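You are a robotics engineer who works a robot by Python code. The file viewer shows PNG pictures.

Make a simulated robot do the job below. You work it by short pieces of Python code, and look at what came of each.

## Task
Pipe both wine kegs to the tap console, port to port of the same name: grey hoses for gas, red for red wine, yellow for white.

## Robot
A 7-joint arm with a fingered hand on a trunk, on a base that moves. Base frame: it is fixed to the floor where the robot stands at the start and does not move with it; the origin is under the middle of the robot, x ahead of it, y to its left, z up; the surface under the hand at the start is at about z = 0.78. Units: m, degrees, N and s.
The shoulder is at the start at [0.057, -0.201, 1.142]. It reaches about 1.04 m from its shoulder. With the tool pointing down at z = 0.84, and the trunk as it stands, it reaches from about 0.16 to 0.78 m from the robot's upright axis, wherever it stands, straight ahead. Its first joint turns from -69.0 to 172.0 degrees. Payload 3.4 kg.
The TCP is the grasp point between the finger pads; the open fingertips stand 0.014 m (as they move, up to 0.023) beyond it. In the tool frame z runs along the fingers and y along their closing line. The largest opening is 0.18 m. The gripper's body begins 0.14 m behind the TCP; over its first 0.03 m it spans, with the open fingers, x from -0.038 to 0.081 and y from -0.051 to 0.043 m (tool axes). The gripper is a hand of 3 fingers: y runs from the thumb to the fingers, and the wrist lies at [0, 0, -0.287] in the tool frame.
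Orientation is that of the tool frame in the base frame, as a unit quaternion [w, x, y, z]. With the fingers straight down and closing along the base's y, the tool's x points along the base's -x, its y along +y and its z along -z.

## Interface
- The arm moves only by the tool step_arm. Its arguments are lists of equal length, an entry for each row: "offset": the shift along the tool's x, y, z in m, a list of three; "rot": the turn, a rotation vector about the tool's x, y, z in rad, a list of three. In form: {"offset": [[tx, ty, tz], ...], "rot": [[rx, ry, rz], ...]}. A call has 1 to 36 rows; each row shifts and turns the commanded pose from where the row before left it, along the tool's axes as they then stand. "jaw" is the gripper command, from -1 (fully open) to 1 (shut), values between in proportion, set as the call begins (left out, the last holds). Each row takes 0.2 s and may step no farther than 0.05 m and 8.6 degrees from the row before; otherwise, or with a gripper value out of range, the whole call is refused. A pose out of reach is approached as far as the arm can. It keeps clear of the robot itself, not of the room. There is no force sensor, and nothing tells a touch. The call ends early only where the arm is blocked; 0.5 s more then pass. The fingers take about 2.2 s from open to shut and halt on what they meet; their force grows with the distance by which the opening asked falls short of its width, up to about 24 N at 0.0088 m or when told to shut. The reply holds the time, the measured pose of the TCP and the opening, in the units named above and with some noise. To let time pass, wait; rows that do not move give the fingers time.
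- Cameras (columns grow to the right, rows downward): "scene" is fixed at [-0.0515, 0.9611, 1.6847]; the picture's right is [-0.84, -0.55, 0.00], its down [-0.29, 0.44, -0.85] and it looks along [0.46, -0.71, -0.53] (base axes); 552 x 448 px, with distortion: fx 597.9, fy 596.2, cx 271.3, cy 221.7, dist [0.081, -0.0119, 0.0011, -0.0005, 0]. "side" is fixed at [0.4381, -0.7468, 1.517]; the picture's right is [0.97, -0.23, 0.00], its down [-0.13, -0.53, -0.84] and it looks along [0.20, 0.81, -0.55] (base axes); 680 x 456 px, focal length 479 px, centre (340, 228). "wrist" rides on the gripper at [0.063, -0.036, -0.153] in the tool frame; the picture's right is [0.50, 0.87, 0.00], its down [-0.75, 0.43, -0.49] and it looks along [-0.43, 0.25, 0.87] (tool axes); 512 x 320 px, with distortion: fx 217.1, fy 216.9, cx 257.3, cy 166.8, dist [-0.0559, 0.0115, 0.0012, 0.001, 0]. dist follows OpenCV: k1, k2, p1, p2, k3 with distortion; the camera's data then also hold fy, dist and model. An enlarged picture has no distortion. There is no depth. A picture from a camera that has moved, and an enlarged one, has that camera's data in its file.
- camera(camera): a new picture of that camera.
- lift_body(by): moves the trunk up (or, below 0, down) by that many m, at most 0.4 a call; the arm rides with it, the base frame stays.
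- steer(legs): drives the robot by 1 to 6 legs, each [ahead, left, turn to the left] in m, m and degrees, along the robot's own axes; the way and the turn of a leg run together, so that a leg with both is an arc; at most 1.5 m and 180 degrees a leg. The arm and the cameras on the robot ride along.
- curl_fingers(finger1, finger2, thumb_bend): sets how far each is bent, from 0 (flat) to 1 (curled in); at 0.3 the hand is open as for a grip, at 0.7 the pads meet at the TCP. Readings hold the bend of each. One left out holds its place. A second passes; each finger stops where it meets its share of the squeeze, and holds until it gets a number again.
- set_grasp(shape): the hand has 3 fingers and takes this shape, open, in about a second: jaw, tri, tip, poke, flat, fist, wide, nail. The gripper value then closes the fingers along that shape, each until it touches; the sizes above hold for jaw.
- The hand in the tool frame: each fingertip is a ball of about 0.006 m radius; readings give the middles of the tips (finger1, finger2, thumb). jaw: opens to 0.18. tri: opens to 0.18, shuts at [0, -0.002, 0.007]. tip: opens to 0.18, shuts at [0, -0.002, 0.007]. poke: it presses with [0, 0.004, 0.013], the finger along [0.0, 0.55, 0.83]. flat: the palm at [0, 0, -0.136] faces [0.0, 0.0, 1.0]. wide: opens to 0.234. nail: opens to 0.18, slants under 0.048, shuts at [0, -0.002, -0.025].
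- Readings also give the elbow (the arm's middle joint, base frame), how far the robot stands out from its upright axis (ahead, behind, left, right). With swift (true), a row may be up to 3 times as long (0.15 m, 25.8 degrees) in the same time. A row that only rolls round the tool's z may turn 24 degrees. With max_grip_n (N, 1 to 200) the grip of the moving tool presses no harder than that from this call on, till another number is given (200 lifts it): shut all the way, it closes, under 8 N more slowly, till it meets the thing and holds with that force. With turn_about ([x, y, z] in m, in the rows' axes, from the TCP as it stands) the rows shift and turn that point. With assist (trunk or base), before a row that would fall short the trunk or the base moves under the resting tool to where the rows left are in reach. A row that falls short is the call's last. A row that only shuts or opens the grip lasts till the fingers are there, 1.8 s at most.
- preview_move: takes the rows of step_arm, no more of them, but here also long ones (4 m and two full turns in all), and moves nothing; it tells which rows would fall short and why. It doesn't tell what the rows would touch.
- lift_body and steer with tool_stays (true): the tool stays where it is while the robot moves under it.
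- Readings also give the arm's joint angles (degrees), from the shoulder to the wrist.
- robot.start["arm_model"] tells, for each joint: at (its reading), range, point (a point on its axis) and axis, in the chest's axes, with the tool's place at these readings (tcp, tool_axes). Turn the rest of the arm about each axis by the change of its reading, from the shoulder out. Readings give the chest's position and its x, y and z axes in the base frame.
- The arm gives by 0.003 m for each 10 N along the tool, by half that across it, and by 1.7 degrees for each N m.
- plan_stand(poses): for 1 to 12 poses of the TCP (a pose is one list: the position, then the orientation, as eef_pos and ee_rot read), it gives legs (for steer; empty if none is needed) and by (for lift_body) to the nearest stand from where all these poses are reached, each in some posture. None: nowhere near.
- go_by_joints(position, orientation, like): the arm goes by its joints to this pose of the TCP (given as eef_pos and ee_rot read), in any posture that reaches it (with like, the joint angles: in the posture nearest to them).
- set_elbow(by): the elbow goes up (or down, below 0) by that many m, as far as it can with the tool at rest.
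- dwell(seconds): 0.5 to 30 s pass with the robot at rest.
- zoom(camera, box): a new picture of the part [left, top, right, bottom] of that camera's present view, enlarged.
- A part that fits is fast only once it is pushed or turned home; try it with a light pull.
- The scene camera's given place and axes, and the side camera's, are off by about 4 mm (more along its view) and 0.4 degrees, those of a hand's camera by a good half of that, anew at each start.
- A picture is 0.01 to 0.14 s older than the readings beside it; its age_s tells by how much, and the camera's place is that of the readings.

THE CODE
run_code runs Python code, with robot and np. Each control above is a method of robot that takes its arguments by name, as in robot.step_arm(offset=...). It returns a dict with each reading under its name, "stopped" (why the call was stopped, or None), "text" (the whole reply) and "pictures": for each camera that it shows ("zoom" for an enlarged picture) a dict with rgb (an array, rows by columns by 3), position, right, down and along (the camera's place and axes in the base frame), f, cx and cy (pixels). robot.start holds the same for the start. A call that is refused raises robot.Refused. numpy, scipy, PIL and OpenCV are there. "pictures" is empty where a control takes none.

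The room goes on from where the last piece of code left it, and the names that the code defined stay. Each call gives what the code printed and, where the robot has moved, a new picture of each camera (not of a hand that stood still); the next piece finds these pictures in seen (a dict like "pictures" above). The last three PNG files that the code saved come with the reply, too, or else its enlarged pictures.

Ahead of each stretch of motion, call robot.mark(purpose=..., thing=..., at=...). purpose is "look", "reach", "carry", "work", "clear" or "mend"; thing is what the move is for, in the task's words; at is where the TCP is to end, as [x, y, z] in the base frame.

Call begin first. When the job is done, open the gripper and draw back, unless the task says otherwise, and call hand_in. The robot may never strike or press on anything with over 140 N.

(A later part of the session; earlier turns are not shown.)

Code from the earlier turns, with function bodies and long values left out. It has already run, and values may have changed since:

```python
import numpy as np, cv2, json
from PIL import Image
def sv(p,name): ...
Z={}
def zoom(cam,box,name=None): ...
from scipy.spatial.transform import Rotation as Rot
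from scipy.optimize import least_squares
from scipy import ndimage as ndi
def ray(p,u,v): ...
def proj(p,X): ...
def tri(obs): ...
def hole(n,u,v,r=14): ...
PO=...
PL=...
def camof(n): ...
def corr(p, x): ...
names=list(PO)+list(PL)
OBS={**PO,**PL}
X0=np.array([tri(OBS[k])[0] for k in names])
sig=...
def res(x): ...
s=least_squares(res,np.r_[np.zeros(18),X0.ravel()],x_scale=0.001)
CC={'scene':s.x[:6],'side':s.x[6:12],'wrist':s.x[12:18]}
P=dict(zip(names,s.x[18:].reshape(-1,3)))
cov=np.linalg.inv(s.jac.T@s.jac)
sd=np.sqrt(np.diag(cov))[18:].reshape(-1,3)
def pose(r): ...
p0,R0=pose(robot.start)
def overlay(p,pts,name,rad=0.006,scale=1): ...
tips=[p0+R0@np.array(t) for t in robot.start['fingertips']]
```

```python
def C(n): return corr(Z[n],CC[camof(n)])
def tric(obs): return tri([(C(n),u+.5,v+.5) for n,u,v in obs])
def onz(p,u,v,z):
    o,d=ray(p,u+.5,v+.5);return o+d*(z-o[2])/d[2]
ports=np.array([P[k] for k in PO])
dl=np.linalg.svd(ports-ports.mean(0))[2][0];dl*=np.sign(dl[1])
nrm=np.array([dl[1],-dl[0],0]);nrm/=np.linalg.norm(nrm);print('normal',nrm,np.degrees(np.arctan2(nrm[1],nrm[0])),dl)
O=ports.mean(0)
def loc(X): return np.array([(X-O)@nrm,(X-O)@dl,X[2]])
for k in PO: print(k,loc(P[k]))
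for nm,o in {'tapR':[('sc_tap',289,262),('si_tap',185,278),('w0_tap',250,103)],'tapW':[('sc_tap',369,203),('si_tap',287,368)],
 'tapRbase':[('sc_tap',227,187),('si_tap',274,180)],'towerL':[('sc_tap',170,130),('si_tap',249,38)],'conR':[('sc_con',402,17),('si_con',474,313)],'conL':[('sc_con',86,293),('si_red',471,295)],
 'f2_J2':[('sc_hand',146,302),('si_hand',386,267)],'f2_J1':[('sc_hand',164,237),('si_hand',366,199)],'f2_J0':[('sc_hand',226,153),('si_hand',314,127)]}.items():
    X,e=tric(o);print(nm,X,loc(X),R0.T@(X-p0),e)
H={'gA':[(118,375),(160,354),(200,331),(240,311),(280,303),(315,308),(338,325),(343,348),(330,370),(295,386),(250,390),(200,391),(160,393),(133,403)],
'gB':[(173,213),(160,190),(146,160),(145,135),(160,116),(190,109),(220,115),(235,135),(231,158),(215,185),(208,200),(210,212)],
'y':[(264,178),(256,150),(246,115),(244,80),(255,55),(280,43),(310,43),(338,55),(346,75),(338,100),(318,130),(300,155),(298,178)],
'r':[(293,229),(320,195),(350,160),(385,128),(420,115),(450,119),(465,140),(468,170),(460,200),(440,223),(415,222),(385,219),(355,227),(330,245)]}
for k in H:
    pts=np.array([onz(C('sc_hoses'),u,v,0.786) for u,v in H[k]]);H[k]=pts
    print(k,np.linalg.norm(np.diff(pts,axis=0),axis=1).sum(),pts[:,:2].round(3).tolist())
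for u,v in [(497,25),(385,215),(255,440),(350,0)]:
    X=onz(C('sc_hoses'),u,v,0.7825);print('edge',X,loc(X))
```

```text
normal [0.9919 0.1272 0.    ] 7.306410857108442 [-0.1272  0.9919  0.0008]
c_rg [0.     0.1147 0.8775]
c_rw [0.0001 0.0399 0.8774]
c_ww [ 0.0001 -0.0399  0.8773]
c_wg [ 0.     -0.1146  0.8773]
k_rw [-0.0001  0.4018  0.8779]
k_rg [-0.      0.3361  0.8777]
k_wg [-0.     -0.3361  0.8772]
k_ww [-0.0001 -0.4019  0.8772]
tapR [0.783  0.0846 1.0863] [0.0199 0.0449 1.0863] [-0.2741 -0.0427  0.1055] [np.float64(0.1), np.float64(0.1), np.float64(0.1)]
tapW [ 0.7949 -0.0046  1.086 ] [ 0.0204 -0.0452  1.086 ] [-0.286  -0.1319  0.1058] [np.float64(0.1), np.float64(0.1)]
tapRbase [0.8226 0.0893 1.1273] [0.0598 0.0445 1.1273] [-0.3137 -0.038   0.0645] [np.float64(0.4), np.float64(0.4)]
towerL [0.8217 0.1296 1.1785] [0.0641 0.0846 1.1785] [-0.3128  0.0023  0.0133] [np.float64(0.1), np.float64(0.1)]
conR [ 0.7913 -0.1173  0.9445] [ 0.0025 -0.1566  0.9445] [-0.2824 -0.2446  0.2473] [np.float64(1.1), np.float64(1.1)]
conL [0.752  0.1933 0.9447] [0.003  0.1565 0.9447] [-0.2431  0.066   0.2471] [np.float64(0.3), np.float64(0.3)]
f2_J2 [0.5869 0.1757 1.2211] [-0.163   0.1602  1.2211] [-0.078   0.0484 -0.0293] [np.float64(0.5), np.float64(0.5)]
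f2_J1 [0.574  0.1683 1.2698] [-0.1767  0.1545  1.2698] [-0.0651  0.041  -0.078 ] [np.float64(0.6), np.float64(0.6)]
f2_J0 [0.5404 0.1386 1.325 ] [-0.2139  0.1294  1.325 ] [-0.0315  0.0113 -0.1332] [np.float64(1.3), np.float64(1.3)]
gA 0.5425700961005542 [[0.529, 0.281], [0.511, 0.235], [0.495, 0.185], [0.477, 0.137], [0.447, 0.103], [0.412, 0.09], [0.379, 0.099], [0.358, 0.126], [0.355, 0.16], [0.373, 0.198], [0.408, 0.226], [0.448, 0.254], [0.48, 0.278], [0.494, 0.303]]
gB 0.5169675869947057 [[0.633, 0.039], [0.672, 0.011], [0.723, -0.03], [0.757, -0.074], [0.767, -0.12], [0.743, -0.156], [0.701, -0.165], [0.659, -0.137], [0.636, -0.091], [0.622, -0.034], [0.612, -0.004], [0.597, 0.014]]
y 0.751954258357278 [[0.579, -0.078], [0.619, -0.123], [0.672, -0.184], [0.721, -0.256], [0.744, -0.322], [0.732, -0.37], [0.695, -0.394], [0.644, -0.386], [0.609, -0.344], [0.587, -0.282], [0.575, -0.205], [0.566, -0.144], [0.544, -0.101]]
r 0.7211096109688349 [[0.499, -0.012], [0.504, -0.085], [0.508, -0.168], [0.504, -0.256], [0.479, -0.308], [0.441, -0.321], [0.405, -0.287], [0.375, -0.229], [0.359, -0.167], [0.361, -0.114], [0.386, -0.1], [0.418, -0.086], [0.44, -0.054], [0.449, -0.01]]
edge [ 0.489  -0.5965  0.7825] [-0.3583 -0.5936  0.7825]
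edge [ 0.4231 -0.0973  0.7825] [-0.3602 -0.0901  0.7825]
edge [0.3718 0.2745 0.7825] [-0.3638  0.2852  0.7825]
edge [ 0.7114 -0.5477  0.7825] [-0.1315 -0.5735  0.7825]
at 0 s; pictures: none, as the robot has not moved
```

```python
DIM=dict(Lb=0.026,rb=0.0085,Lp=0.019,rp=0.004,Lf=0.010,rf=0.005)
def contour(p,c,a,D=DIM,parts=('body','pin')):
    """contour sample points (3D) with outward 3D hints"""
    a=a/np.linalg.norm(a);v=c-p['position'];v/=np.linalg.norm(v)
    s=np.cross(a,v);s/=np.linalg.norm(s);w=np.cross(s,a)  # w: away from camera
    out=[]
    h=D['Lb']/2
    if 'body' in parts:
        for t in np.linspace(-h+.003,h-.003,10):
            for sg in(1,-1): out.append((c+a*t+sg*s*D['rb'],a,'bs'))
        for e in (1,-1):
            facing=(a@v)*e<0   # this end face is seen
            for ph in np.radians([-60,-50,-40,40,50,60] if facing else np.linspace(-55,55,9)):
                ww=w if facing else -w
                rr=D['rb']-.0004
                out.append((c+a*e*(h-.0003)+rr*(ww*np.cos(ph)+s*np.sin(ph)),-ww*np.sin(ph)+s*np.cos(ph),'be'))
    if 'pin' in parts:
        t0=h+.002+(D['rb']*abs(a@v)/np.sqrt(1-(a@v)**2) if a@v>0 else 0.002)
        if t0<h+D['Lp']-.004:
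            for t in np.linspace(t0,h+D['Lp']-.003,8):
                for sg in(1,-1): out.append((c+a*t+sg*s*D['rp'],a,'ps'))
        ww=w if a@v<0 else -w
        for ph in np.radians([-30,-15,0,15,30]):
            out.append((c+a*(h+D['Lp']-.0006)+(D['rp']-.0012)*(ww*np.cos(ph)+s*np.sin(ph)),-ww*np.sin(ph)+s*np.cos(ph),'pe'))
    return out
def wire(p,c,a,D=DIM):
    a=a/np.linalg.norm(a);v=c-p['position'];v/=np.linalg.norm(v)
    s=np.cross(a,v);s/=np.linalg.norm(s);w=np.cross(s,a);h=D['Lb']/2
    L=[]
    for t0,t1,r in[(-h,h,D['rb']),(h,h+D['Lp'],D['rp'])]:
        for sg in(1,-1):L.append([c+a*t0+sg*s*r,c+a*t1+sg*s*r])
        for t in(t0,t1):L.append([c+a*t+r*(s*np.cos(q)+w*np.sin(q)) for q in np.linspace(0,2*np.pi,40)])
    return L
def draw(p,lines,ctr=None,half=None,out=420,col=(0,255,255)):
    im=p['rgb']
    if ctr is None: u0=v0=0;sc=1;im=np.ascontiguousarray(im.copy())
    else:
        uv=proj(p,ctr);hp=half*p['f']/((ctr-p['position'])@p['along']);sc=out/(2*hp);u0,v0=uv-hp
        M=np.array([[sc,0,sc*(.5-u0)-.5],[0,sc,sc*(.5-v0)-.5]]);im=cv2.warpAffine(im,M,(out,out),flags=cv2.INTER_CUBIC)
    for l in lines:
        q=np.array([(proj(p,X)-[u0,v0])*sc-.5 for X in l])
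        cv2.polylines(im,[np.round(q*16).astype(np.int32)],False,col,1,cv2.LINE_AA,4)
    return im
def edges(p,c,a,D,rng,parts):
    im=cv2.GaussianBlur(p['rgb'].astype(np.float32),(0,0),0.8);im=np.sqrt(im+4)
    E=[];pxm=p['f']/((c-p['position'])@p['along'])
    for i,(X,t,kind) in enumerate(contour(p,c,a,D,parts)):
        uv=proj(p,X);tt=proj(p,X+t*1e-4)-uv;tt/=np.linalg.norm(tt);n=np.array([-tt[1],tt[0]])
        R=max(rng*pxm,2);ss=np.arange(-R-1,R+1.01,.25)
        q=uv-.5+ss[:,None]*n
        if q.min()<1 or q[:,0].max()>im.shape[1]-2 or q[:,1].max()>im.shape[0]-2: continue
        pr=sum(np.stack([ndi.map_coordinates(im[...,k],[(q+o*tt)[:,1],(q+o*tt)[:,0]],order=1) for k in range(3)],1) for o in(-1,0,1))/3
        g=pr[8:]-pr[:-8];gm=g.mean(1,keepdims=True);g=np.sqrt((gm[:,0]**2)*0.6+((g-gm)**2).sum(1)*3);ss=ss[4:-4]
        j=np.argmax(g*np.exp(-.5*(ss/R)**2))
        if g[j]>.35: E.append((i,uv+n*ss[j],n,pxm))
    return E
def fitplug(pics,c,a,D=DIM,fixz=None,rngs=(.002,.0012,.0008,.0006),dims=False,parts=('body','pin'),prior=(.004,.15)):
    c=np.array(c,float);a=np.array(a,float);a/=np.linalg.norm(a);D=dict(D);keys=['Lb','rb','Lp','rp'];c00=c.copy();a00=a.copy()
    for rng in rngs:
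        E=[edges(p,c,a,D,rng,parts) for p in pics]
        e1=np.cross(a,[0,0,1.]);e1/=np.linalg.norm(e1);e2=np.cross(e1,a)
        def un(x):
            aa=a+e1*x[3]*50+e2*x[4]*50;DD=dict(D)
            if dims:
                for k,y in zip(keys,x[5:]):DD[k]=D[k]+y
            return c+x[:3],aa/np.linalg.norm(aa),DD
        def f(x):
            cc,aa,DD=un(x);r=[]
            for p,Ep in zip(pics,E):
                K=contour(p,cc,aa,DD,parts)
                r+=[(proj(p,K[min(i,len(K)-1)][0])-uv)@n/pxm/.0002 for i,uv,n,pxm in Ep]
            r+=list((cc-c00)/prior[0])+list((aa-a00)/prior[1])
            if fixz is not None: r+=[(cc[2]-fixz)/.0002]*8+[aa[2]/.005]*8
            return np.array(r)
        s=least_squares(f,np.zeros(9 if dims else 5),loss='cauchy',x_scale=.001,diff_step=None)
        c,a,D=un(s.x)
    return c,a,D,np.median(abs(s.fun))*.2,[len(e) for e in E]
def showfit(pics,c,a,name,D=DIM,half=.04,extra=[]):
    Image.fromarray(np.hstack([draw(p,wire(p,c,a,D)+extra,c+a*.008,half) for p in pics])).save(name)
PLUG={}
for k,ns in {'gA1':['sc_g1','si_g1','w0_g1'],'gA2':['sc_g1','si_g1','w0_g1'],**{k:['sc_plugs','si_plugs','w0_plugs'] for k in['gB1','gB2','y1','y2','r1','r2']}}.items():
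    pics=[C(n) for n in ns];a=P[k+'_t']-P[k+'_b']
    c,a,D,e,n=fitplug(pics,P[k+'_b'],a,dims=True)
    PLUG[k]=(c,a);print(k,c,a,np.degrees(np.arctan2(a[1],a[0])).round(1),{x:round(D[x]*1000,2) for x in D},round(e,3),n)
    if k in('gA1','r2','y1'):showfit(pics,c,a,'fit_'+k+'.png',D)
```

```text
gA1 [0.5378 0.3065 0.7912] [ 0.4982  0.8671 -0.0045] 60.1 {'Lb': np.float64(27.88), 'rb': np.float64(8.44), 'Lp': np.float64(18.16), 'rp': np.float64(3.8), 'Lf': 10.0, 'rf': 5.0} 0.075 [55, 55, 55]
gA2 [0.5031 0.3264 0.7912] [ 0.4984  0.8668 -0.0129] 60.1 {'Lb': np.float64(27.85), 'rb': np.float64(8.46), 'Lp': np.float64(18.52), 'rp': np.float64(3.71), 'Lf': 10.0, 'rf': 5.0} 0.075 [56, 56, 55]
gB1 [0.6064 0.0675 0.7909] [-0.6398  0.7685 -0.0093] 129.8 {'Lb': np.float64(27.34), 'rb': np.float64(8.33), 'Lp': np.float64(18.15), 'rp': np.float64(3.89), 'Lf': 10.0, 'rf': 5.0} 0.103 [55, 55, 56]
gB2 [0.5763 0.0419 0.7908] [-0.6337  0.7735 -0.0062] 129.3 {'Lb': np.float64(26.54), 'rb': np.float64(8.37), 'Lp': np.float64(18.91), 'rp': np.float64(3.86), 'Lf': 10.0, 'rf': 5.0} 0.1 [56, 55, 56]
y1 [ 0.5566 -0.0451  0.791 ] [-0.5012  0.8652 -0.0159] 120.1 {'Lb': np.float64(27.6), 'rb': np.float64(8.19), 'Lp': np.float64(17.62), 'rp': np.float64(3.99), 'Lf': 10.0, 'rf': 5.0} 0.087 [55, 56, 56]
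y2 [ 0.5216 -0.0658  0.7907] [-0.5053  0.8627 -0.0197] 120.4 {'Lb': np.float64(27.35), 'rb': np.float64(8.31), 'Lp': np.float64(18.11), 'rp': np.float64(3.87), 'Lf': 10.0, 'rf': 5.0} 0.104 [56, 56, 56]
r1 [0.4972 0.024  0.791 ] [0.0758 0.9971 0.0004] 85.7 {'Lb': np.float64(27.07), 'rb': np.float64(8.0), 'Lp': np.float64(17.9), 'rp': np.float64(3.91), 'Lf': 10.0, 'rf': 5.0} 0.098 [53, 56, 56]
r2 [0.4514 0.0266 0.7908] [ 0.1925  0.9812 -0.0102] 78.9 {'Lb': np.float64(27.22), 'rb': np.float64(8.1), 'Lp': np.float64(18.41), 'rp': np.float64(3.78), 'Lf': 10.0, 'rf': 5.0} 0.095 [56, 56, 56]
at 0 s; pictures: fit_gA1.png, fit_y1.png, fit_r2.png
```

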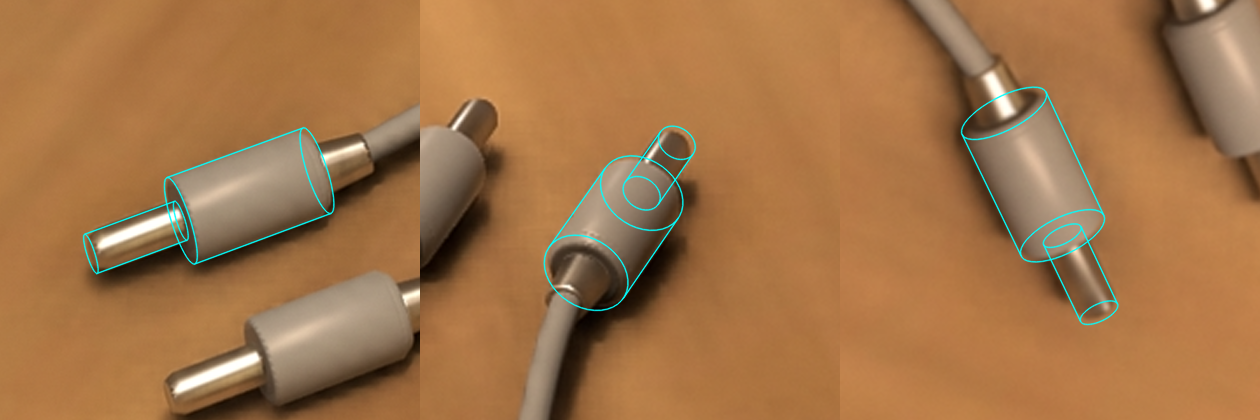

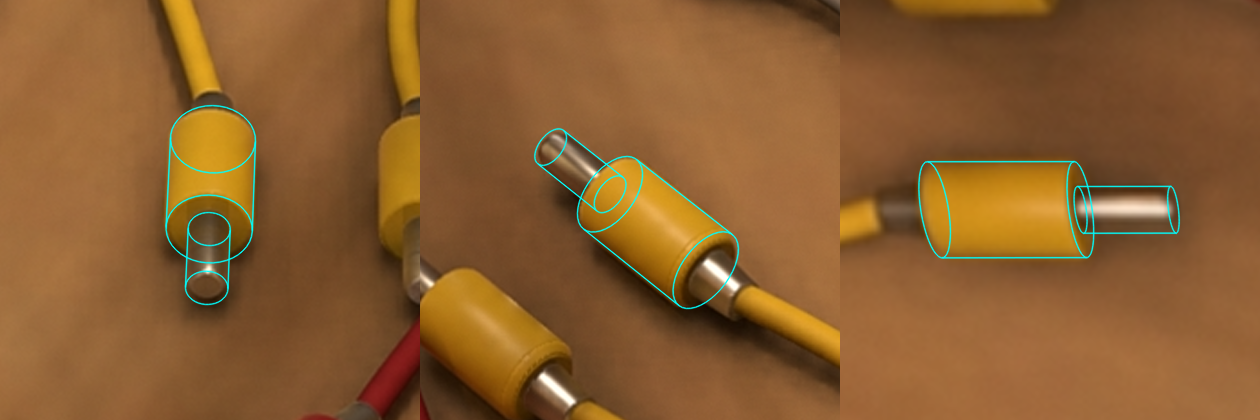

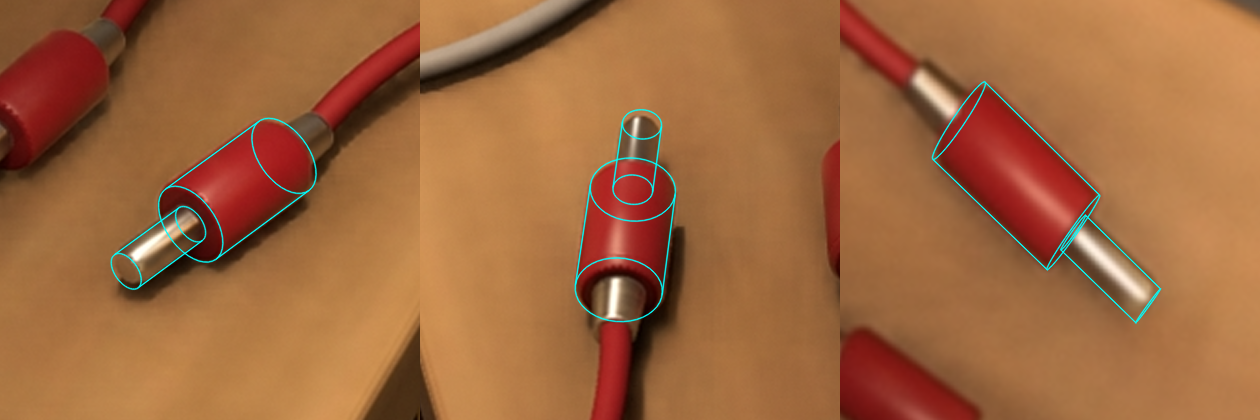

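```python
DIM.update(Lb=0.0276,rb=0.0084,Lp=0.0182,rp=0.00385)
AM=robot.start['arm_model']
JA=np.array(AM['at']);JR=np.array(AM['range']);JP=np.array(AM['point']);JX=np.array(AM['axis']);JX/=np.linalg.norm(JX,axis=1)[:,None]
TA=np.array(AM['tool_axes']).T;U,_,Vt=np.linalg.svd(TA);TA=U@Vt
def fk(q,ch):
    R=np.eye(3);t=np.zeros(3);pts=[]
    for i in range(7):
        pts.append(R@JP[i]+t)
        Ri=Rot.from_rotvec(JX[i]*np.radians(q[i]-JA[i])).as_matrix()
        t=t+R@(JP[i]-Ri@JP[i]);R=R@Ri
    cp,cR=ch
    return cp+cR@(R@AM['tcp']+t),cR@R@TA,[cp+cR@x for x in pts]
def chest(r): return np.array(r['chest position']),np.array(r['chest axes']).T
ch0=chest(robot.start)
print(fk(JA,ch0)[:2])
def ik(p,R,q0,ch,w=0.002):
    def f(q):
        pp,RR,_=fk(q,ch)
        return np.r_[(pp-p)*100,Rot.from_matrix(R.T@RR).as_rotvec()*30,(q-q0)*w]
    s=least_squares(f,np.clip(q0,JR[:,0]+.1,JR[:,1]-.1),bounds=(JR[:,0],JR[:,1]))
    return s.x,np.linalg.norm(s.fun[:6])
TH=np.radians(27)
def Rgrip(psi,th=TH,roll=0,pitch=0):
    a=np.array([np.cos(psi)*np.cos(pitch),np.sin(psi)*np.cos(pitch),np.sin(pitch)])
    y=np.array([np.sin(psi),-np.cos(psi),0]);up=np.cross(y,a)
    x=a*np.cos(th)+up*np.sin(th);z=a*np.sin(th)-up*np.cos(th)
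    return Rot.from_rotvec(a*roll).as_matrix()@np.array([x,y,z]).T
a_t=np.array([np.cos(TH),0,np.sin(TH)]);u_t=np.array([np.sin(TH),0,-np.cos(TH)])
c_t=np.array([0,0.004-0.0147,0.007])+a_t*0.003-u_t*0.0014   # plug centre in the tool frame
print(c_t)
def quat(R): q=Rot.from_matrix(R).as_quat();return [q[3],q[0],q[1],q[2]]
PSI=np.arctan2(nrm[1],nrm[0])
def pickpose(c,a,**k):
    R=Rgrip(np.arctan2(a[1],a[0]),**k);return c-R@c_t,R
def portpose(k,gap=0):
    R=Rgrip(PSI);return P[k]-nrm*(0.014+gap)-R@c_t,R
poses={**{k:pickpose(*PLUG[k]) for k in PLUG},**{k:portpose(k) for k in PO}}
def movedchest(dx,dy,dz=0,yaw=0):
    Rz=Rot.from_euler('z',yaw,degrees=True).as_matrix();return Rz@ch0[0]+[dx,dy,dz],Rz@ch0[1]
for st in[(0,0),(0.05,0.2),(0.05,0.3)]:
    ch=movedchest(*st);print(st)
    for k,(p,R) in poses.items():
        q,e=ik(p,R,np.array([80,20,-50,70,90,-60,90.]),ch)
        print(k,q.round(0),round(e,2),fk(q,ch)[2][3].round(2))
for ks in(['gA1','gA2','c_rg','k_rg'],['gB1','gB2','c_wg','k_wg'],['r1','r2','c_rw','k_rw'],['y1','y2','c_ww','k_ww']):
    print(robot.plan_stand(poses=[list(poses[k][0])+quat(poses[k][1]) for k in ks])['text'])
```

```text
(array([0.503 , 0.1295, 1.1945]), array([[-1.    ,  0.0001,  0.0037],
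       [ 0.0001,  1.    , -0.0011],
       [-0.0037, -0.0011, -1.    ]]))
[ 0.002  -0.0107  0.0096]
(0, 0)
gA1 [ 72.   0. -82.  98.  51. -78. 124.] 0.0 [ 0.41 -0.17  0.98]
gA2 [ 71.  -2. -83. 100.  49. -80. 128.] 0.0 [ 0.4  -0.15  0.98]
gB1 [ 78.  14. -68.  74.  93. -93.  17.] 0.0 [ 0.42 -0.27  1.03]
gB2 [ 76.  21. -68.  85.  94. -92.  22.] 0.0 [ 0.41 -0.31  1.02]
y1 [ 72.  36. -65.  98.  95. -90.  29.] 0.0 [ 0.36 -0.4   1.02]
y2 [ 70.  41. -64. 106.  96. -89.  30.] 0.0 [ 0.34 -0.43  1.02]
r1 [ 67.  42. -70. 125.  75. -75.  82.] 0.0 [ 0.33 -0.44  1.  ]
r2 [ 63.  44. -71. 135.  66. -76.  96.] 0.0 [ 0.31 -0.45  0.99]
c_rg [ 81.   2. -74.  82.  47. -91. 155.] 0.0 [ 0.43 -0.19  1.05]
c_rw [ 79.  11. -71.  89.  47. -92. 151.] 0.0 [ 0.42 -0.25  1.04]
c_ww [ 77.  20. -68.  93.  49. -91. 146.] 0.0 [ 0.41 -0.31  1.03]
c_wg [ 76.  28. -65.  96.  51. -89. 141.] 0.0 [ 0.39 -0.36  1.03]
k_rw [ 96. -23. -97.  59.  64. -69. 169.] 6.86 [ 0.4  -0.02  1.13]
k_rg [ 97. -23. -97.  55.  67. -73. 165.] 2.7 [ 0.4  -0.02  1.14]
k_wg [ 76.  45. -60.  88.  61. -80. 119.] 0.0 [ 0.33 -0.46  1.05]
k_ww [ 77.  48. -59.  82.  65. -77. 111.] 0.0 [ 0.32 -0.47  1.06]
(0.05, 0.2)
gA1 [ 63.  29. -74. 130.  51. -83. 121.] 0.0 [ 0.4  -0.16  0.95]
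gA2 [ 62.  26. -77. 133.  47. -86. 126.] 0.0 [ 0.4  -0.14  0.94]
gB1 [ 72.  41. -62.  94.  98. -97.  12.] 0.0 [ 0.39 -0.23  1.02]
gB2 [ 69.  46. -61. 101. 100. -96.  13.] 0.0 [ 0.37 -0.26  1.02]
y1 [ 65.  59. -57. 105. 102. -93.  12.] 0.0 [ 0.3  -0.32  1.04]
y2 [ 63.  65. -56. 110. 104. -91.  12.] 0.0 [ 0.27 -0.34  1.05]
r1 [ 60.  73. -63. 133.  91. -67.  59.] 0.0 [ 0.23 -0.36  1.07]
r2 [ 59.  81. -66. 144.  84. -60.  71.] 0.0 [ 0.18 -0.38  1.1 ]
c_rg [ 72.  30. -64. 112.  49. -97. 151.] 0.0 [ 0.43 -0.17  1.01]
c_rw [ 71.  39. -61. 113.  52. -93. 145.] 0.0 [ 0.4  -0.22  1.01]
c_ww [ 69.  47. -58. 111.  56. -88. 137.] 0.0 [ 0.36 -0.26  1.03]
c_wg [ 69.  53. -57. 107.  60. -83. 129.] 0.0 [ 0.34 -0.29  1.04]
k_rw [ 80.  -6. -77.  87.  45. -98. 166.] 0.0 [0.47 0.07 1.04]
k_rg [  78.    3.  -74.   96.   45. -100.  164.] 0.0 [0.47 0.01 1.02]
k_wg [ 73.  62. -56.  82.  73. -74.  99.] 0.0 [ 0.3  -0.33  1.08]
k_ww [ 77.  60. -56.  69.  76. -74.  87.] 0.0 [ 0.32 -0.32  1.08]
(0.05, 0.3)
gA1 [ 59.  45. -68. 136.  56. -79. 113.] 0.0 [ 0.35 -0.15  0.97]
gA2 [ 58.  42. -70. 141.  52. -82. 118.] 0.0 [ 0.35 -0.14  0.96]
gB1 [  70.   48.  -59.   91.  100. -101.    1.] 0.0 [ 0.36 -0.17  1.03]
gB2 [  67.   54.  -57.   97.  101. -100.    2.] 0.0 [ 0.33 -0.2   1.03]
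y1 [ 64.  64. -54.  96. 104. -97.  -0.] 0.0 [ 0.27 -0.24  1.05]
y2 [ 62.  71. -55. 101. 107. -95.  -2.] 0.0 [ 0.24 -0.26  1.07]
r1 [ 61.  83. -63. 126. 102. -66.  42.] 0.0 [ 0.17 -0.28  1.11]
r2 [ 63.  92. -69. 136.  98. -58.  50.] 0.0 [ 0.12 -0.29  1.14]
c_rg [ 69.  42. -60. 115.  53. -92. 143.] 0.0 [ 0.38 -0.14  1.02]
c_rw [ 68.  50. -57. 113.  57. -87. 136.] 0.0 [ 0.35 -0.18  1.03]
c_ww [ 68.  57. -56. 108.  62. -82. 127.] 0.0 [ 0.32 -0.21  1.05]
c_wg [ 69.  61. -55. 102.  66. -78. 118.] 0.0 [ 0.3  -0.23  1.06]
k_rw [  76.    8.  -72.  102.   44. -102.  164.] 0.0 [0.47 0.08 1.01]
k_rg [  74.   16.  -69.  108.   45. -101.  160.] 0.0 [0.46 0.02 1.01]
k_wg [ 78.  60. -56.  63.  77. -74.  81.] 0.0 [ 0.31 -0.22  1.09]
k_ww [ 88.  51. -59.  34.  79. -74.  62.] 0.0 [ 0.37 -0.18  1.12]
legs: [[0.15, 0.075, 0.0]]
by: 0.0
legs: [[0.075, 0.0, 0.0]]
by: 0.0
legs: [[0.15, 0.15, 0.0]]
by: 0.0
legs: [[0.075, 0.0, 0.0]]
by: 0.0
at 0 s; pictures: scene, wrist, side
```

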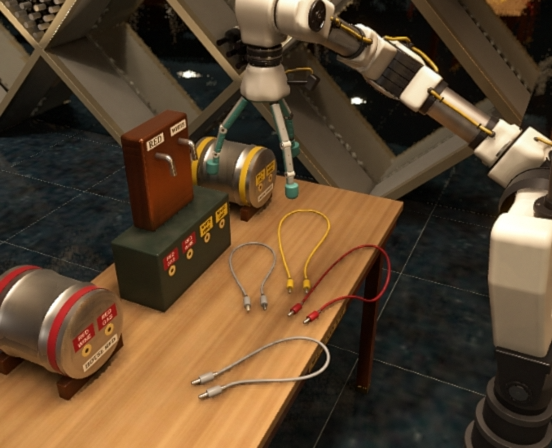

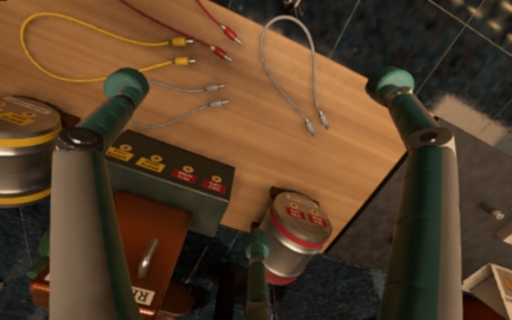

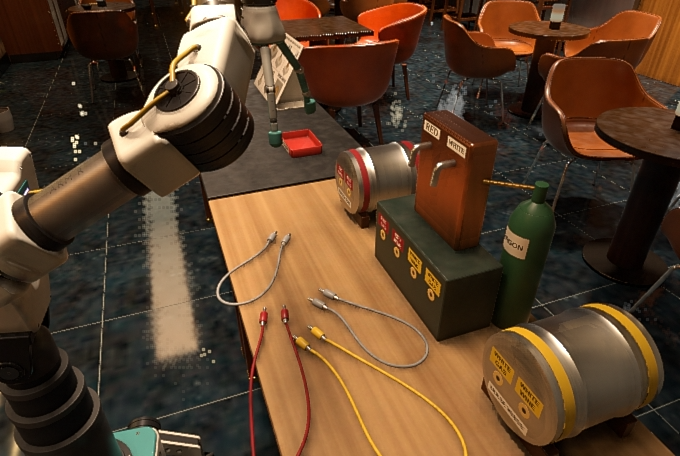

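```python
import time
def rotm(ax,an):
    K=np.array([[0,-ax[2],ax[1]],[ax[2],0,-ax[0]],[-ax[1],ax[0],0]]);return np.eye(3)+np.sin(an)*K+(1-np.cos(an))*K@K
def fkj(q,ch):
    R=np.eye(3);t=np.zeros(3);pts=[];axs=[]
    for i in range(7):
        pts.append(R@JP[i]+t);axs.append(R@JX[i])
        Ri=rotm(JX[i],np.radians(q[i]-JA[i]));t=t+R@(JP[i]-Ri@JP[i]);R=R@Ri
    cp,cR=ch;p=cp+cR@(R@AM['tcp']+t);pts=cp+np.array(pts)@cR.T;axs=np.array(axs)@cR.T
    J=np.vstack([np.cross(axs,p-pts).T,axs.T])
    return p,cR@R@TA,pts,J
def ik2(p,R,q0,ch,it=60):
    q=np.array(q0,float);mid=JR.mean(1);hf=(JR[:,1]-JR[:,0])/2
    for i in range(it):
        pp,RR,pts,J=fkj(q,ch);e=np.r_[p-pp,Rot.from_matrix(R@RR.T).as_rotvec()]
        Jp=J.T@np.linalg.inv(J@J.T+1e-4*np.eye(6));g=-((q-mid)/hf)**7*0.15*(i<it-8)
        dq=np.degrees(Jp@e+(np.eye(7)-Jp@J)@g);q=np.clip(q+dq*min(1,20/abs(dq).max()),JR[:,0],JR[:,1])
    return q,np.linalg.norm(e),np.minimum(q-JR[:,0],JR[:,1]-q).min(),pts
t=time.time()
for dz in(0,0.12):
  for dx in(0,0.05):
    for dy in(0.15,0.22,0.3):
        ch=movedchest(dx,dy,dz);o=[]
        for k in['gB1','y1','r2','c_rg','k_rw','k_rg','k_ww']:
            q,e,m,pts=ik2(*poses[k],[80,20,-50,70,90,-60,90.],ch);o.append(f"{k}:{m:.0f}{'!' if e>.002 else ''}(j4 {q[3]:.0f})")
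        print(dx,dy,dz,*o)
print(time.time()-t)
def rows_between(pa,Ra,pb,Rb): return list(Ra.T@(pb-pa)),list(Rot.from_matrix(Ra.T@Rb).as_rotvec())
o,r_=rows_between(p0,R0,poses['gA1'][0]+[0,0,.05],poses['gA1'][1])
o2,r2_=rows_between(poses['gA1'][0]+[0,0,.05],poses['gA1'][1],*portpose('c_rg',.03))
pv=robot.preview_move(offset=[o,o2],rot=[r_,r2_]);print(pv)
```

```text
0 0.15 0 gB1:26(j4 80) y1:27(j4 96) r2:7(j4 137) c_rg:20(j4 97) k_rw:6(j4 64) k_rg:13(j4 75) k_ww:42(j4 62)
0 0.22 0 gB1:25(j4 80) y1:25(j4 92) r2:10(j4 134) c_rg:24(j4 102) k_rw:14(j4 78) k_rg:14(j4 87) k_ww:40(j4 42)
0 0.3 0 gB1:22(j4 76) y1:22(j4 84) r2:16(j4 128) c_rg:28(j4 105) k_rw:13(j4 91) k_rg:15(j4 97) k_ww:2!(j4 4)
0.05 0.15 0 gB1:28(j4 94) y1:28(j4 107) r2:0!(j4 144) c_rg:15(j4 108) k_rw:6(j4 75) k_rg:10(j4 86) k_ww:42(j4 78)
0.05 0.22 0 gB1:26(j4 93) y1:26(j4 103) r2:1(j4 143) c_rg:20(j4 113) k_rw:9(j4 88) k_rg:8(j4 97) k_ww:41(j4 64)
0.05 0.3 0 gB1:24(j4 90) y1:22(j4 96) r2:8(j4 136) c_rg:25(j4 115) k_rw:7(j4 101) k_rg:10(j4 107) k_ww:32(j4 34)
0 0.15 0.12 gB1:30(j4 72) y1:32(j4 89) r2:15(j4 129) c_rg:25(j4 92) k_rw:4(j4 57) k_rg:11(j4 69) k_ww:52(j4 57)
0 0.22 0.12 gB1:29(j4 71) y1:30(j4 84) r2:18(j4 126) c_rg:28(j4 97) k_rw:12(j4 72) k_rg:19(j4 80) k_ww:30(j4 32)
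0 0.3 0.12 gB1:27(j4 68) y1:27(j4 76) r2:23(j4 121) c_rg:33(j4 100) k_rw:20(j4 84) k_rg:21(j4 91) k_ww:2!(j4 4)
0.05 0.15 0.12 gB1:32(j4 87) y1:34(j4 100) r2:8(j4 136) c_rg:20(j4 102) k_rw:5(j4 69) k_rg:11(j4 79) k_ww:53(j4 74)
0.05 0.22 0.12 gB1:31(j4 86) y1:32(j4 96) r2:10(j4 134) c_rg:23(j4 107) k_rw:11(j4 81) k_rg:16(j4 90) k_ww:52(j4 60)
0.05 0.3 0.12 gB1:29(j4 83) y1:29(j4 89) r2:15(j4 129) c_rg:29(j4 110) k_rw:14(j4 93) k_rg:15(j4 100) k_ww:23!(j4 25)
4.005053520202637
{'stopped': None, 'text': 'every row is in reach\nfingertips at the last pose, as now bent (base frame): [[0.787, 0.098, 0.918], [0.64, 0.079, 0.842], [0.695, 0.231, 0.88]]', 'every row is in reach': '', 'fingertips at the last pose, as now bent (base frame)': [[0.787, 0.098, 0.918], [0.64, 0.079, 0.842], [0.695, 0.231, 0.88]], 'pictures': {}}
at 0 s; pictures: scene, wrist, side
```

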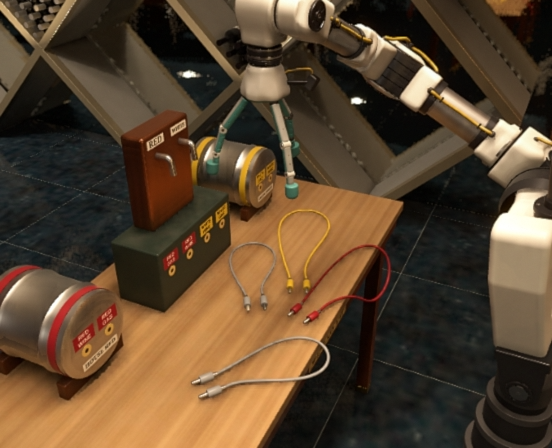

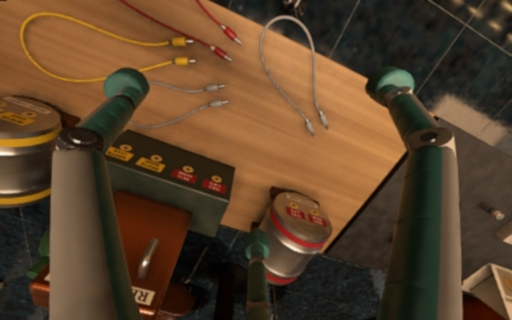

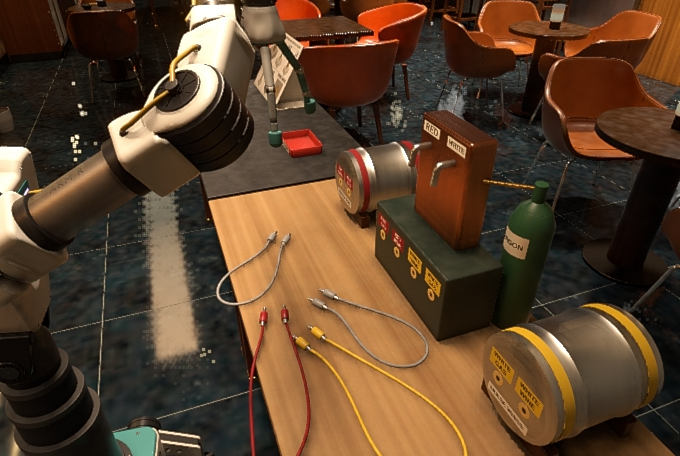

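```python
from scipy.interpolate import CubicSpline, PchipInterpolator
from scipy.spatial.transform import RotationSpline, Slerp
LAST={'r':robot.start}
def show(r):
    print({k:r[k] for k in['stopped','time_s','eef_pos','grip_width','bend','fingertips','joint angles','elbow','robot x, y, heading'] if k in r})
def keep(r): LAST['r']=r;return r
def cur(): return pose(LAST['r'])
def mkpath(wps,start=None,v=0.04,w=7.5,nmin=1,ease=True):
    """smooth path through the waypoints -> list of poses"""
    W=[start or cur()]+list(wps)
    ps=np.array([x[0] for x in W]);Rs=Rot.from_matrix(np.array([x[1] for x in W]))
    d=[max(np.linalg.norm(ps[i+1]-ps[i])/v,np.degrees((Rs[i].inv()*Rs[i+1]).magnitude())/w,1e-3) for i in range(len(W)-1)]
    s=np.r_[0,np.cumsum(d)];fp=PchipInterpolator(s,ps);fr=Slerp(s,Rs)
    u=np.linspace(0,s[-1],400);pp=fp(u);rr=fr(u)
    c=np.r_[0,np.cumsum(np.maximum(np.linalg.norm(np.diff(pp,axis=0),axis=1)/v,np.degrees((rr[:-1].inv()*rr[1:]).magnitude())/w)+1e-9)]
    n=max(nmin,int(np.ceil(c[-1]+(1.3 if ease and c[-1]>1.5 else 0))))
    wt=np.ones(n)
    if ease and n>=4: wt[0]=.55;wt[-1]=.35;wt[-2]=.8
    uu=np.interp(np.cumsum(wt)/wt.sum()*c[-1],c,u);uu=np.clip(uu,0,s[-1])
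    return [(fp(x),fr(x).as_matrix()) for x in uu]
def torows(path,start=None):
    a=start or cur();O_=[];R_=[]
    for b in path:
        o,r=rows_between(*a,*b);O_.append([float(x) for x in o]);R_.append([float(x) for x in r]);a=b
    return O_,R_
def run(path,check=True,**k):
    o,r=torows(path)
    if check:
        pv=robot.preview_move(offset=o,rot=r)
        if 'every row is in reach' not in pv['text']: print(pv['text']);raise RuntimeError('not in reach')
    rr=keep(robot.step_arm(offset=o,rot=r,**k));p,R=cur()
    print(len(o),'rows; err mm',((p-path[-1][0])*1000).round(1),'deg',np.degrees(Rot.from_matrix(R@path[-1][1].T).as_rotvec()).round(2),'stopped',rr['stopped'])
    return rr
def go(*wps,v=0.04,w=7.5,nmin=1,**k): return run(mkpath(wps,v=v,w=w,nmin=nmin),**k)
def up(ps,d): return (ps[0]+np.array([0,0,d]),ps[1])
tgt=up(poses['gA1'],0.05)
robot.mark(purpose='reach',thing='grey gas hose, first plug',at=list(map(float,poses['gA1'][0])))
show(keep(robot.steer(legs=[[0.01,0.22,0]])))
r=go(tgt,jaw=0.35);show(r)
r=keep(robot.curl_fingers(finger1=0.69,finger2=0.69));show(r)
print(r['text'])
```

```text
{'stopped': None, 'time_s': 2.3, 'eef_pos': [0.5202, 0.3439, 1.1911], 'grip_width': 0.1801, 'bend': [0.3, 0.3, 0.3], 'fingertips': [[0.0832, 0.0484, 0.0063], [-0.0832, 0.0482, 0.007], [-0.0005, -0.0959, 0.0066]], 'joint angles': [122.5, 2.0, -67.7, 80.2, 113.4, -115.1, -1.4], 'elbow': [0.4104, 0.0329, 1.318], 'robot x, y, heading': [0.0076, 0.2173, 0.2]}
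18 rows; err mm [-2.3  1.7 -0.1] deg [0.08 0.32 0.05] stopped None
{'stopped': None, 'time_s': 7.0, 'eef_pos': [0.5417, 0.2975, 0.8488], 'grip_width': 0.0575, 'bend': [0.57, 0.57, 0.57], 'fingertips': [[0.0294, 0.0181, 0.0072], [-0.0298, 0.0184, 0.0066], [-0.0001, -0.0356, 0.0072]], 'joint angles': [99.5, 33.7, -101.6, 127.7, 67.9, -59.0, 130.0], 'elbow': [0.4052, -0.1739, 1.146], 'robot x, y, heading': [0.0076, 0.2167, -0.2]}
{'stopped': None, 'time_s': 7.8, 'eef_pos': [0.5416, 0.2975, 0.8488], 'grip_width': 0.0263, 'bend': [0.69, 0.69, 0.57], 'fingertips': [[0.0085, 0.0051, 0.0069], [-0.0074, 0.0047, 0.0066], [-0.0001, -0.0356, 0.0072]], 'joint angles': [99.5, 33.7, -101.6, 127.7, 67.9, -59.0, 130.0], 'elbow': [0.4052, -0.1739, 1.146], 'robot x, y, heading': [0.0076, 0.2167, -0.2]}
time_s: 7.8
eef_pos: [0.5416, 0.2975, 0.8488]
ee_rot: [-0.119, 0.842, 0.487, 0.2]
grip_width: 0.0263
shape: fingers
bend: [0.69, 0.69, 0.57]
fingertips: [[0.0085, 0.0051, 0.0069], [-0.0074, 0.0047, 0.0066], [-0.0001, -0.0356, 0.0072]]
joint angles: [99.5, 33.7, -101.6, 127.7, 67.9, -59.0, 130.0]
elbow: [0.4052, -0.1739, 1.146]
trunk travel left (down, up): [-0.25, 0.292]
robot x, y, heading: [0.0076, 0.2167, -0.2]
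stands out: [0.574, 0.265, 0.257, 0.464]
chest position: [0.0509, 0.2117, 1.1425]
chest axes: [[0.9917, -0.0011, -0.1282], [0.0016, 1.0, 0.0032], [0.1282, -0.0034, 0.9917]]
at 8 s; pictures: scene, wrist, side
```

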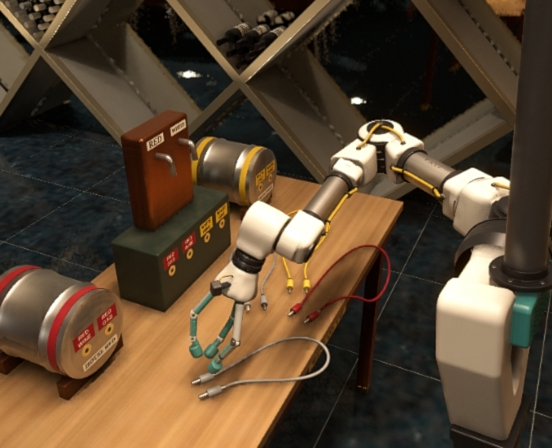

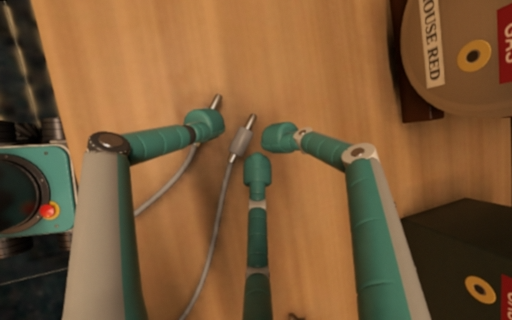

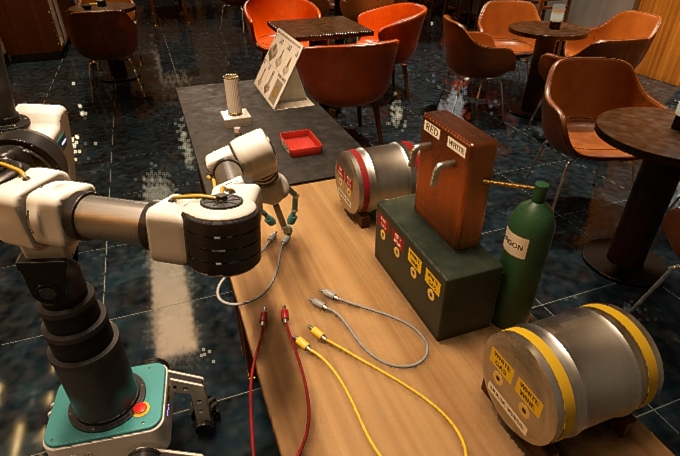

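```python
BASE={c:robot.start['pictures'][c] for c in('scene','side','wrist')}
def distpx(p,X):
    d=np.array(X)-p['position'];x=(d@p['right'])/(d@p['along']);y=(d@p['down'])/(d@p['along'])
    if 'dist' in p:
        k1,k2,p1,p2,k3=p['dist'];r2=x*x+y*y;s=1+k1*r2+k2*r2*r2
        x,y=x*s+2*p1*x*y+p2*(r2+2*x*x),y*s+p1*(r2+2*y*y)+2*p2*x*y
    return np.array([p['cx']+p['f']*x,p['cy']+p.get('fy',p['f'])*y])
WB=np.array([BASE['wrist'][k] for k in('right','down','along')]).T;WB=R0.T@WB;WP=R0.T@(BASE['wrist']['position']-p0)
def nominal(cam):
    if cam!='wrist': return BASE[cam]
    p,R=cur();q=dict(BASE['wrist']);q['position']=p+R@WP;q['right'],q['down'],q['along']=(R@WB).T;return q
RAW=[]
def look(cam,X,mag=6,name=None):
    """enlarged picture centred on the point X, with corrected camera data"""
    b=nominal(cam);h,w=b['rgb'].shape[:2];uv=distpx(b,X);bw,bh=w/mag,h/mag
    l=np.clip(uv[0]-bw/2,0,w-bw);t=np.clip(uv[1]-bh/2,0,h-bh)
    r=robot.zoom(camera=cam,box=[int(round(x)) for x in(l,t,l+bw,t+bh)])
    p=r['pictures']['zoom'];p['cam']=cam
    if 'eef_pos' in r: keep(r)
    p['ee']=cur()
    if name: Z[name]=p
    q=corr(p,CC[cam]);q['raw']=p;return q
def tipsnow(): p,R=cur();return [p+R@np.array(t) for t in LAST['r']['fingertips']]
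def balls(p,r=0.0062):
    L=[]
    for X in tipsnow():
        v=X-p['position'];v/=np.linalg.norm(v);s=np.cross(v,p['down']);s/=np.linalg.norm(s);w=np.cross(s,v)
        L.append([X+r*(s*np.cos(q)+w*np.sin(q)) for q in np.linspace(0,2*np.pi,30)])
    return L
p,R=cur()
pics=[look('wrist',p,3),look('scene',p,6),look('side',p,6)]
print(pics[0]['raw']['position'],nominal('wrist')['position'])
Image.fromarray(np.hstack([draw(q,balls(q),p,.055,500) for q in pics])).save('a.png')
r=robot.camera(camera='wrist');print(r['text'])
```

```text
[0.5036 0.3039 1.014 ] [0.5048 0.3051 1.0143]
taken
at 8 s; pictures: a.png
```

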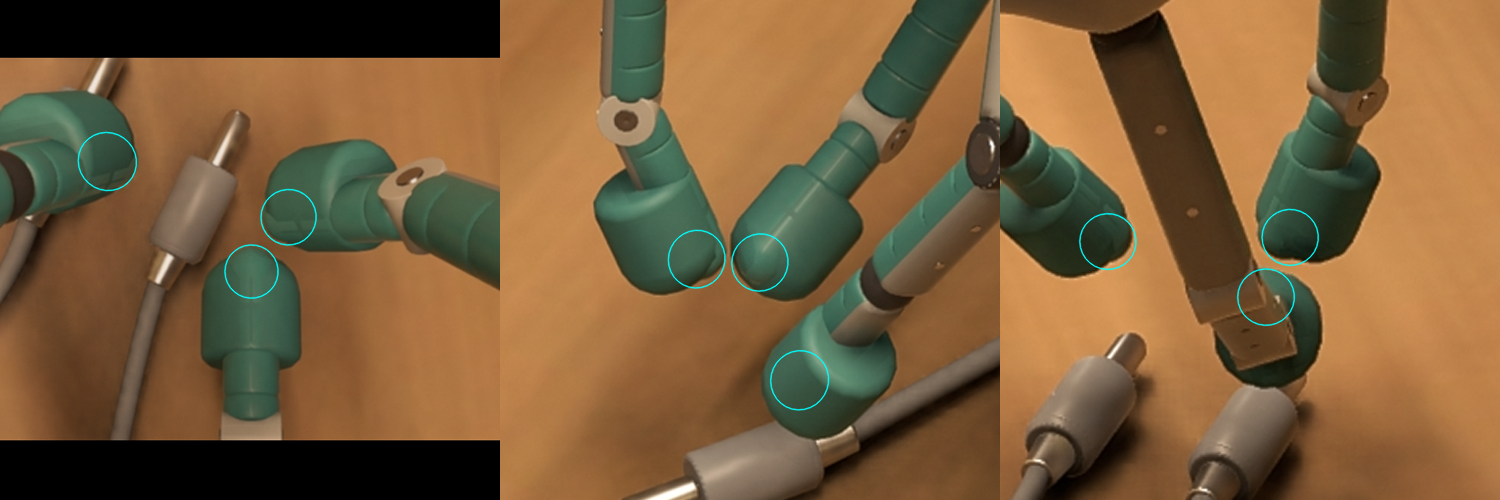

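```python
def toolfromcam(q):
    B=np.array([q[k] for k in('right','down','along')]).T;U,_,Vt=np.linalg.svd(B@WB.T);Rc=U@Vt;return q['position']-Rc@WP,Rc
pc,Rc=toolfromcam(pics[0]['raw']);print('cam-tool minus reading',(pc-p)*1000,np.degrees(Rot.from_matrix(Rc@R.T).as_rotvec()))
def capmodel(tip,ang,al,off=.0057,Rr=.0117,rr=.008,end=.007,L=.028):
    er=np.array([np.cos(ang),np.sin(ang),0]);ez=np.array([0,0,1.]);et=np.cross(ez,er)
    ax=ez*np.cos(al)-er*np.sin(al);out=er*np.cos(al)+ez*np.sin(al)
    e=np.array(tip)+out*off+ax*end
    prof=[(-L,Rr),(-L/2,Rr)]+[(-rr+rr*np.sin(t),Rr-rr+rr*np.cos(t)) for t in np.linspace(0,np.pi/2,8)]
    return np.array([e+ax*s+r*(out*np.cos(q)+et*np.sin(q)) for s,r in prof for q in np.linspace(0,2*np.pi,36)])
def hull(q,X):
    uv=np.array([proj(q,x) for x in X]).astype(np.float32);i=cv2.convexHull(uv,returnPoints=False)[:,0];return list(X[np.r_[i,i[0]]])
ANG=np.radians([30,150,-90])
ft=LAST['r']['fingertips']
caps=[capmodel(t,a,np.radians(al)) for t,a,al in zip(ft,ANG,(33,33,22))]
print([c[:,2].max() for c in caps])
for i,q in enumerate(pics):
    Image.fromarray(draw(q,balls(q)+[hull(q,p+c@R.T) for c in caps],p,.05,900)).save(f'c{i}.png')
```

```text
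cam-tool minus reading [-1.0716 -0.9807 -0.2872] [ 0.0759 -0.0579  0.0221]
[np.float64(0.019143143860916846), np.float64(0.018843143860916844), np.float64(0.017777314101429395)]
at 8 s; pictures: c0.png, c1.png, c2.png
```

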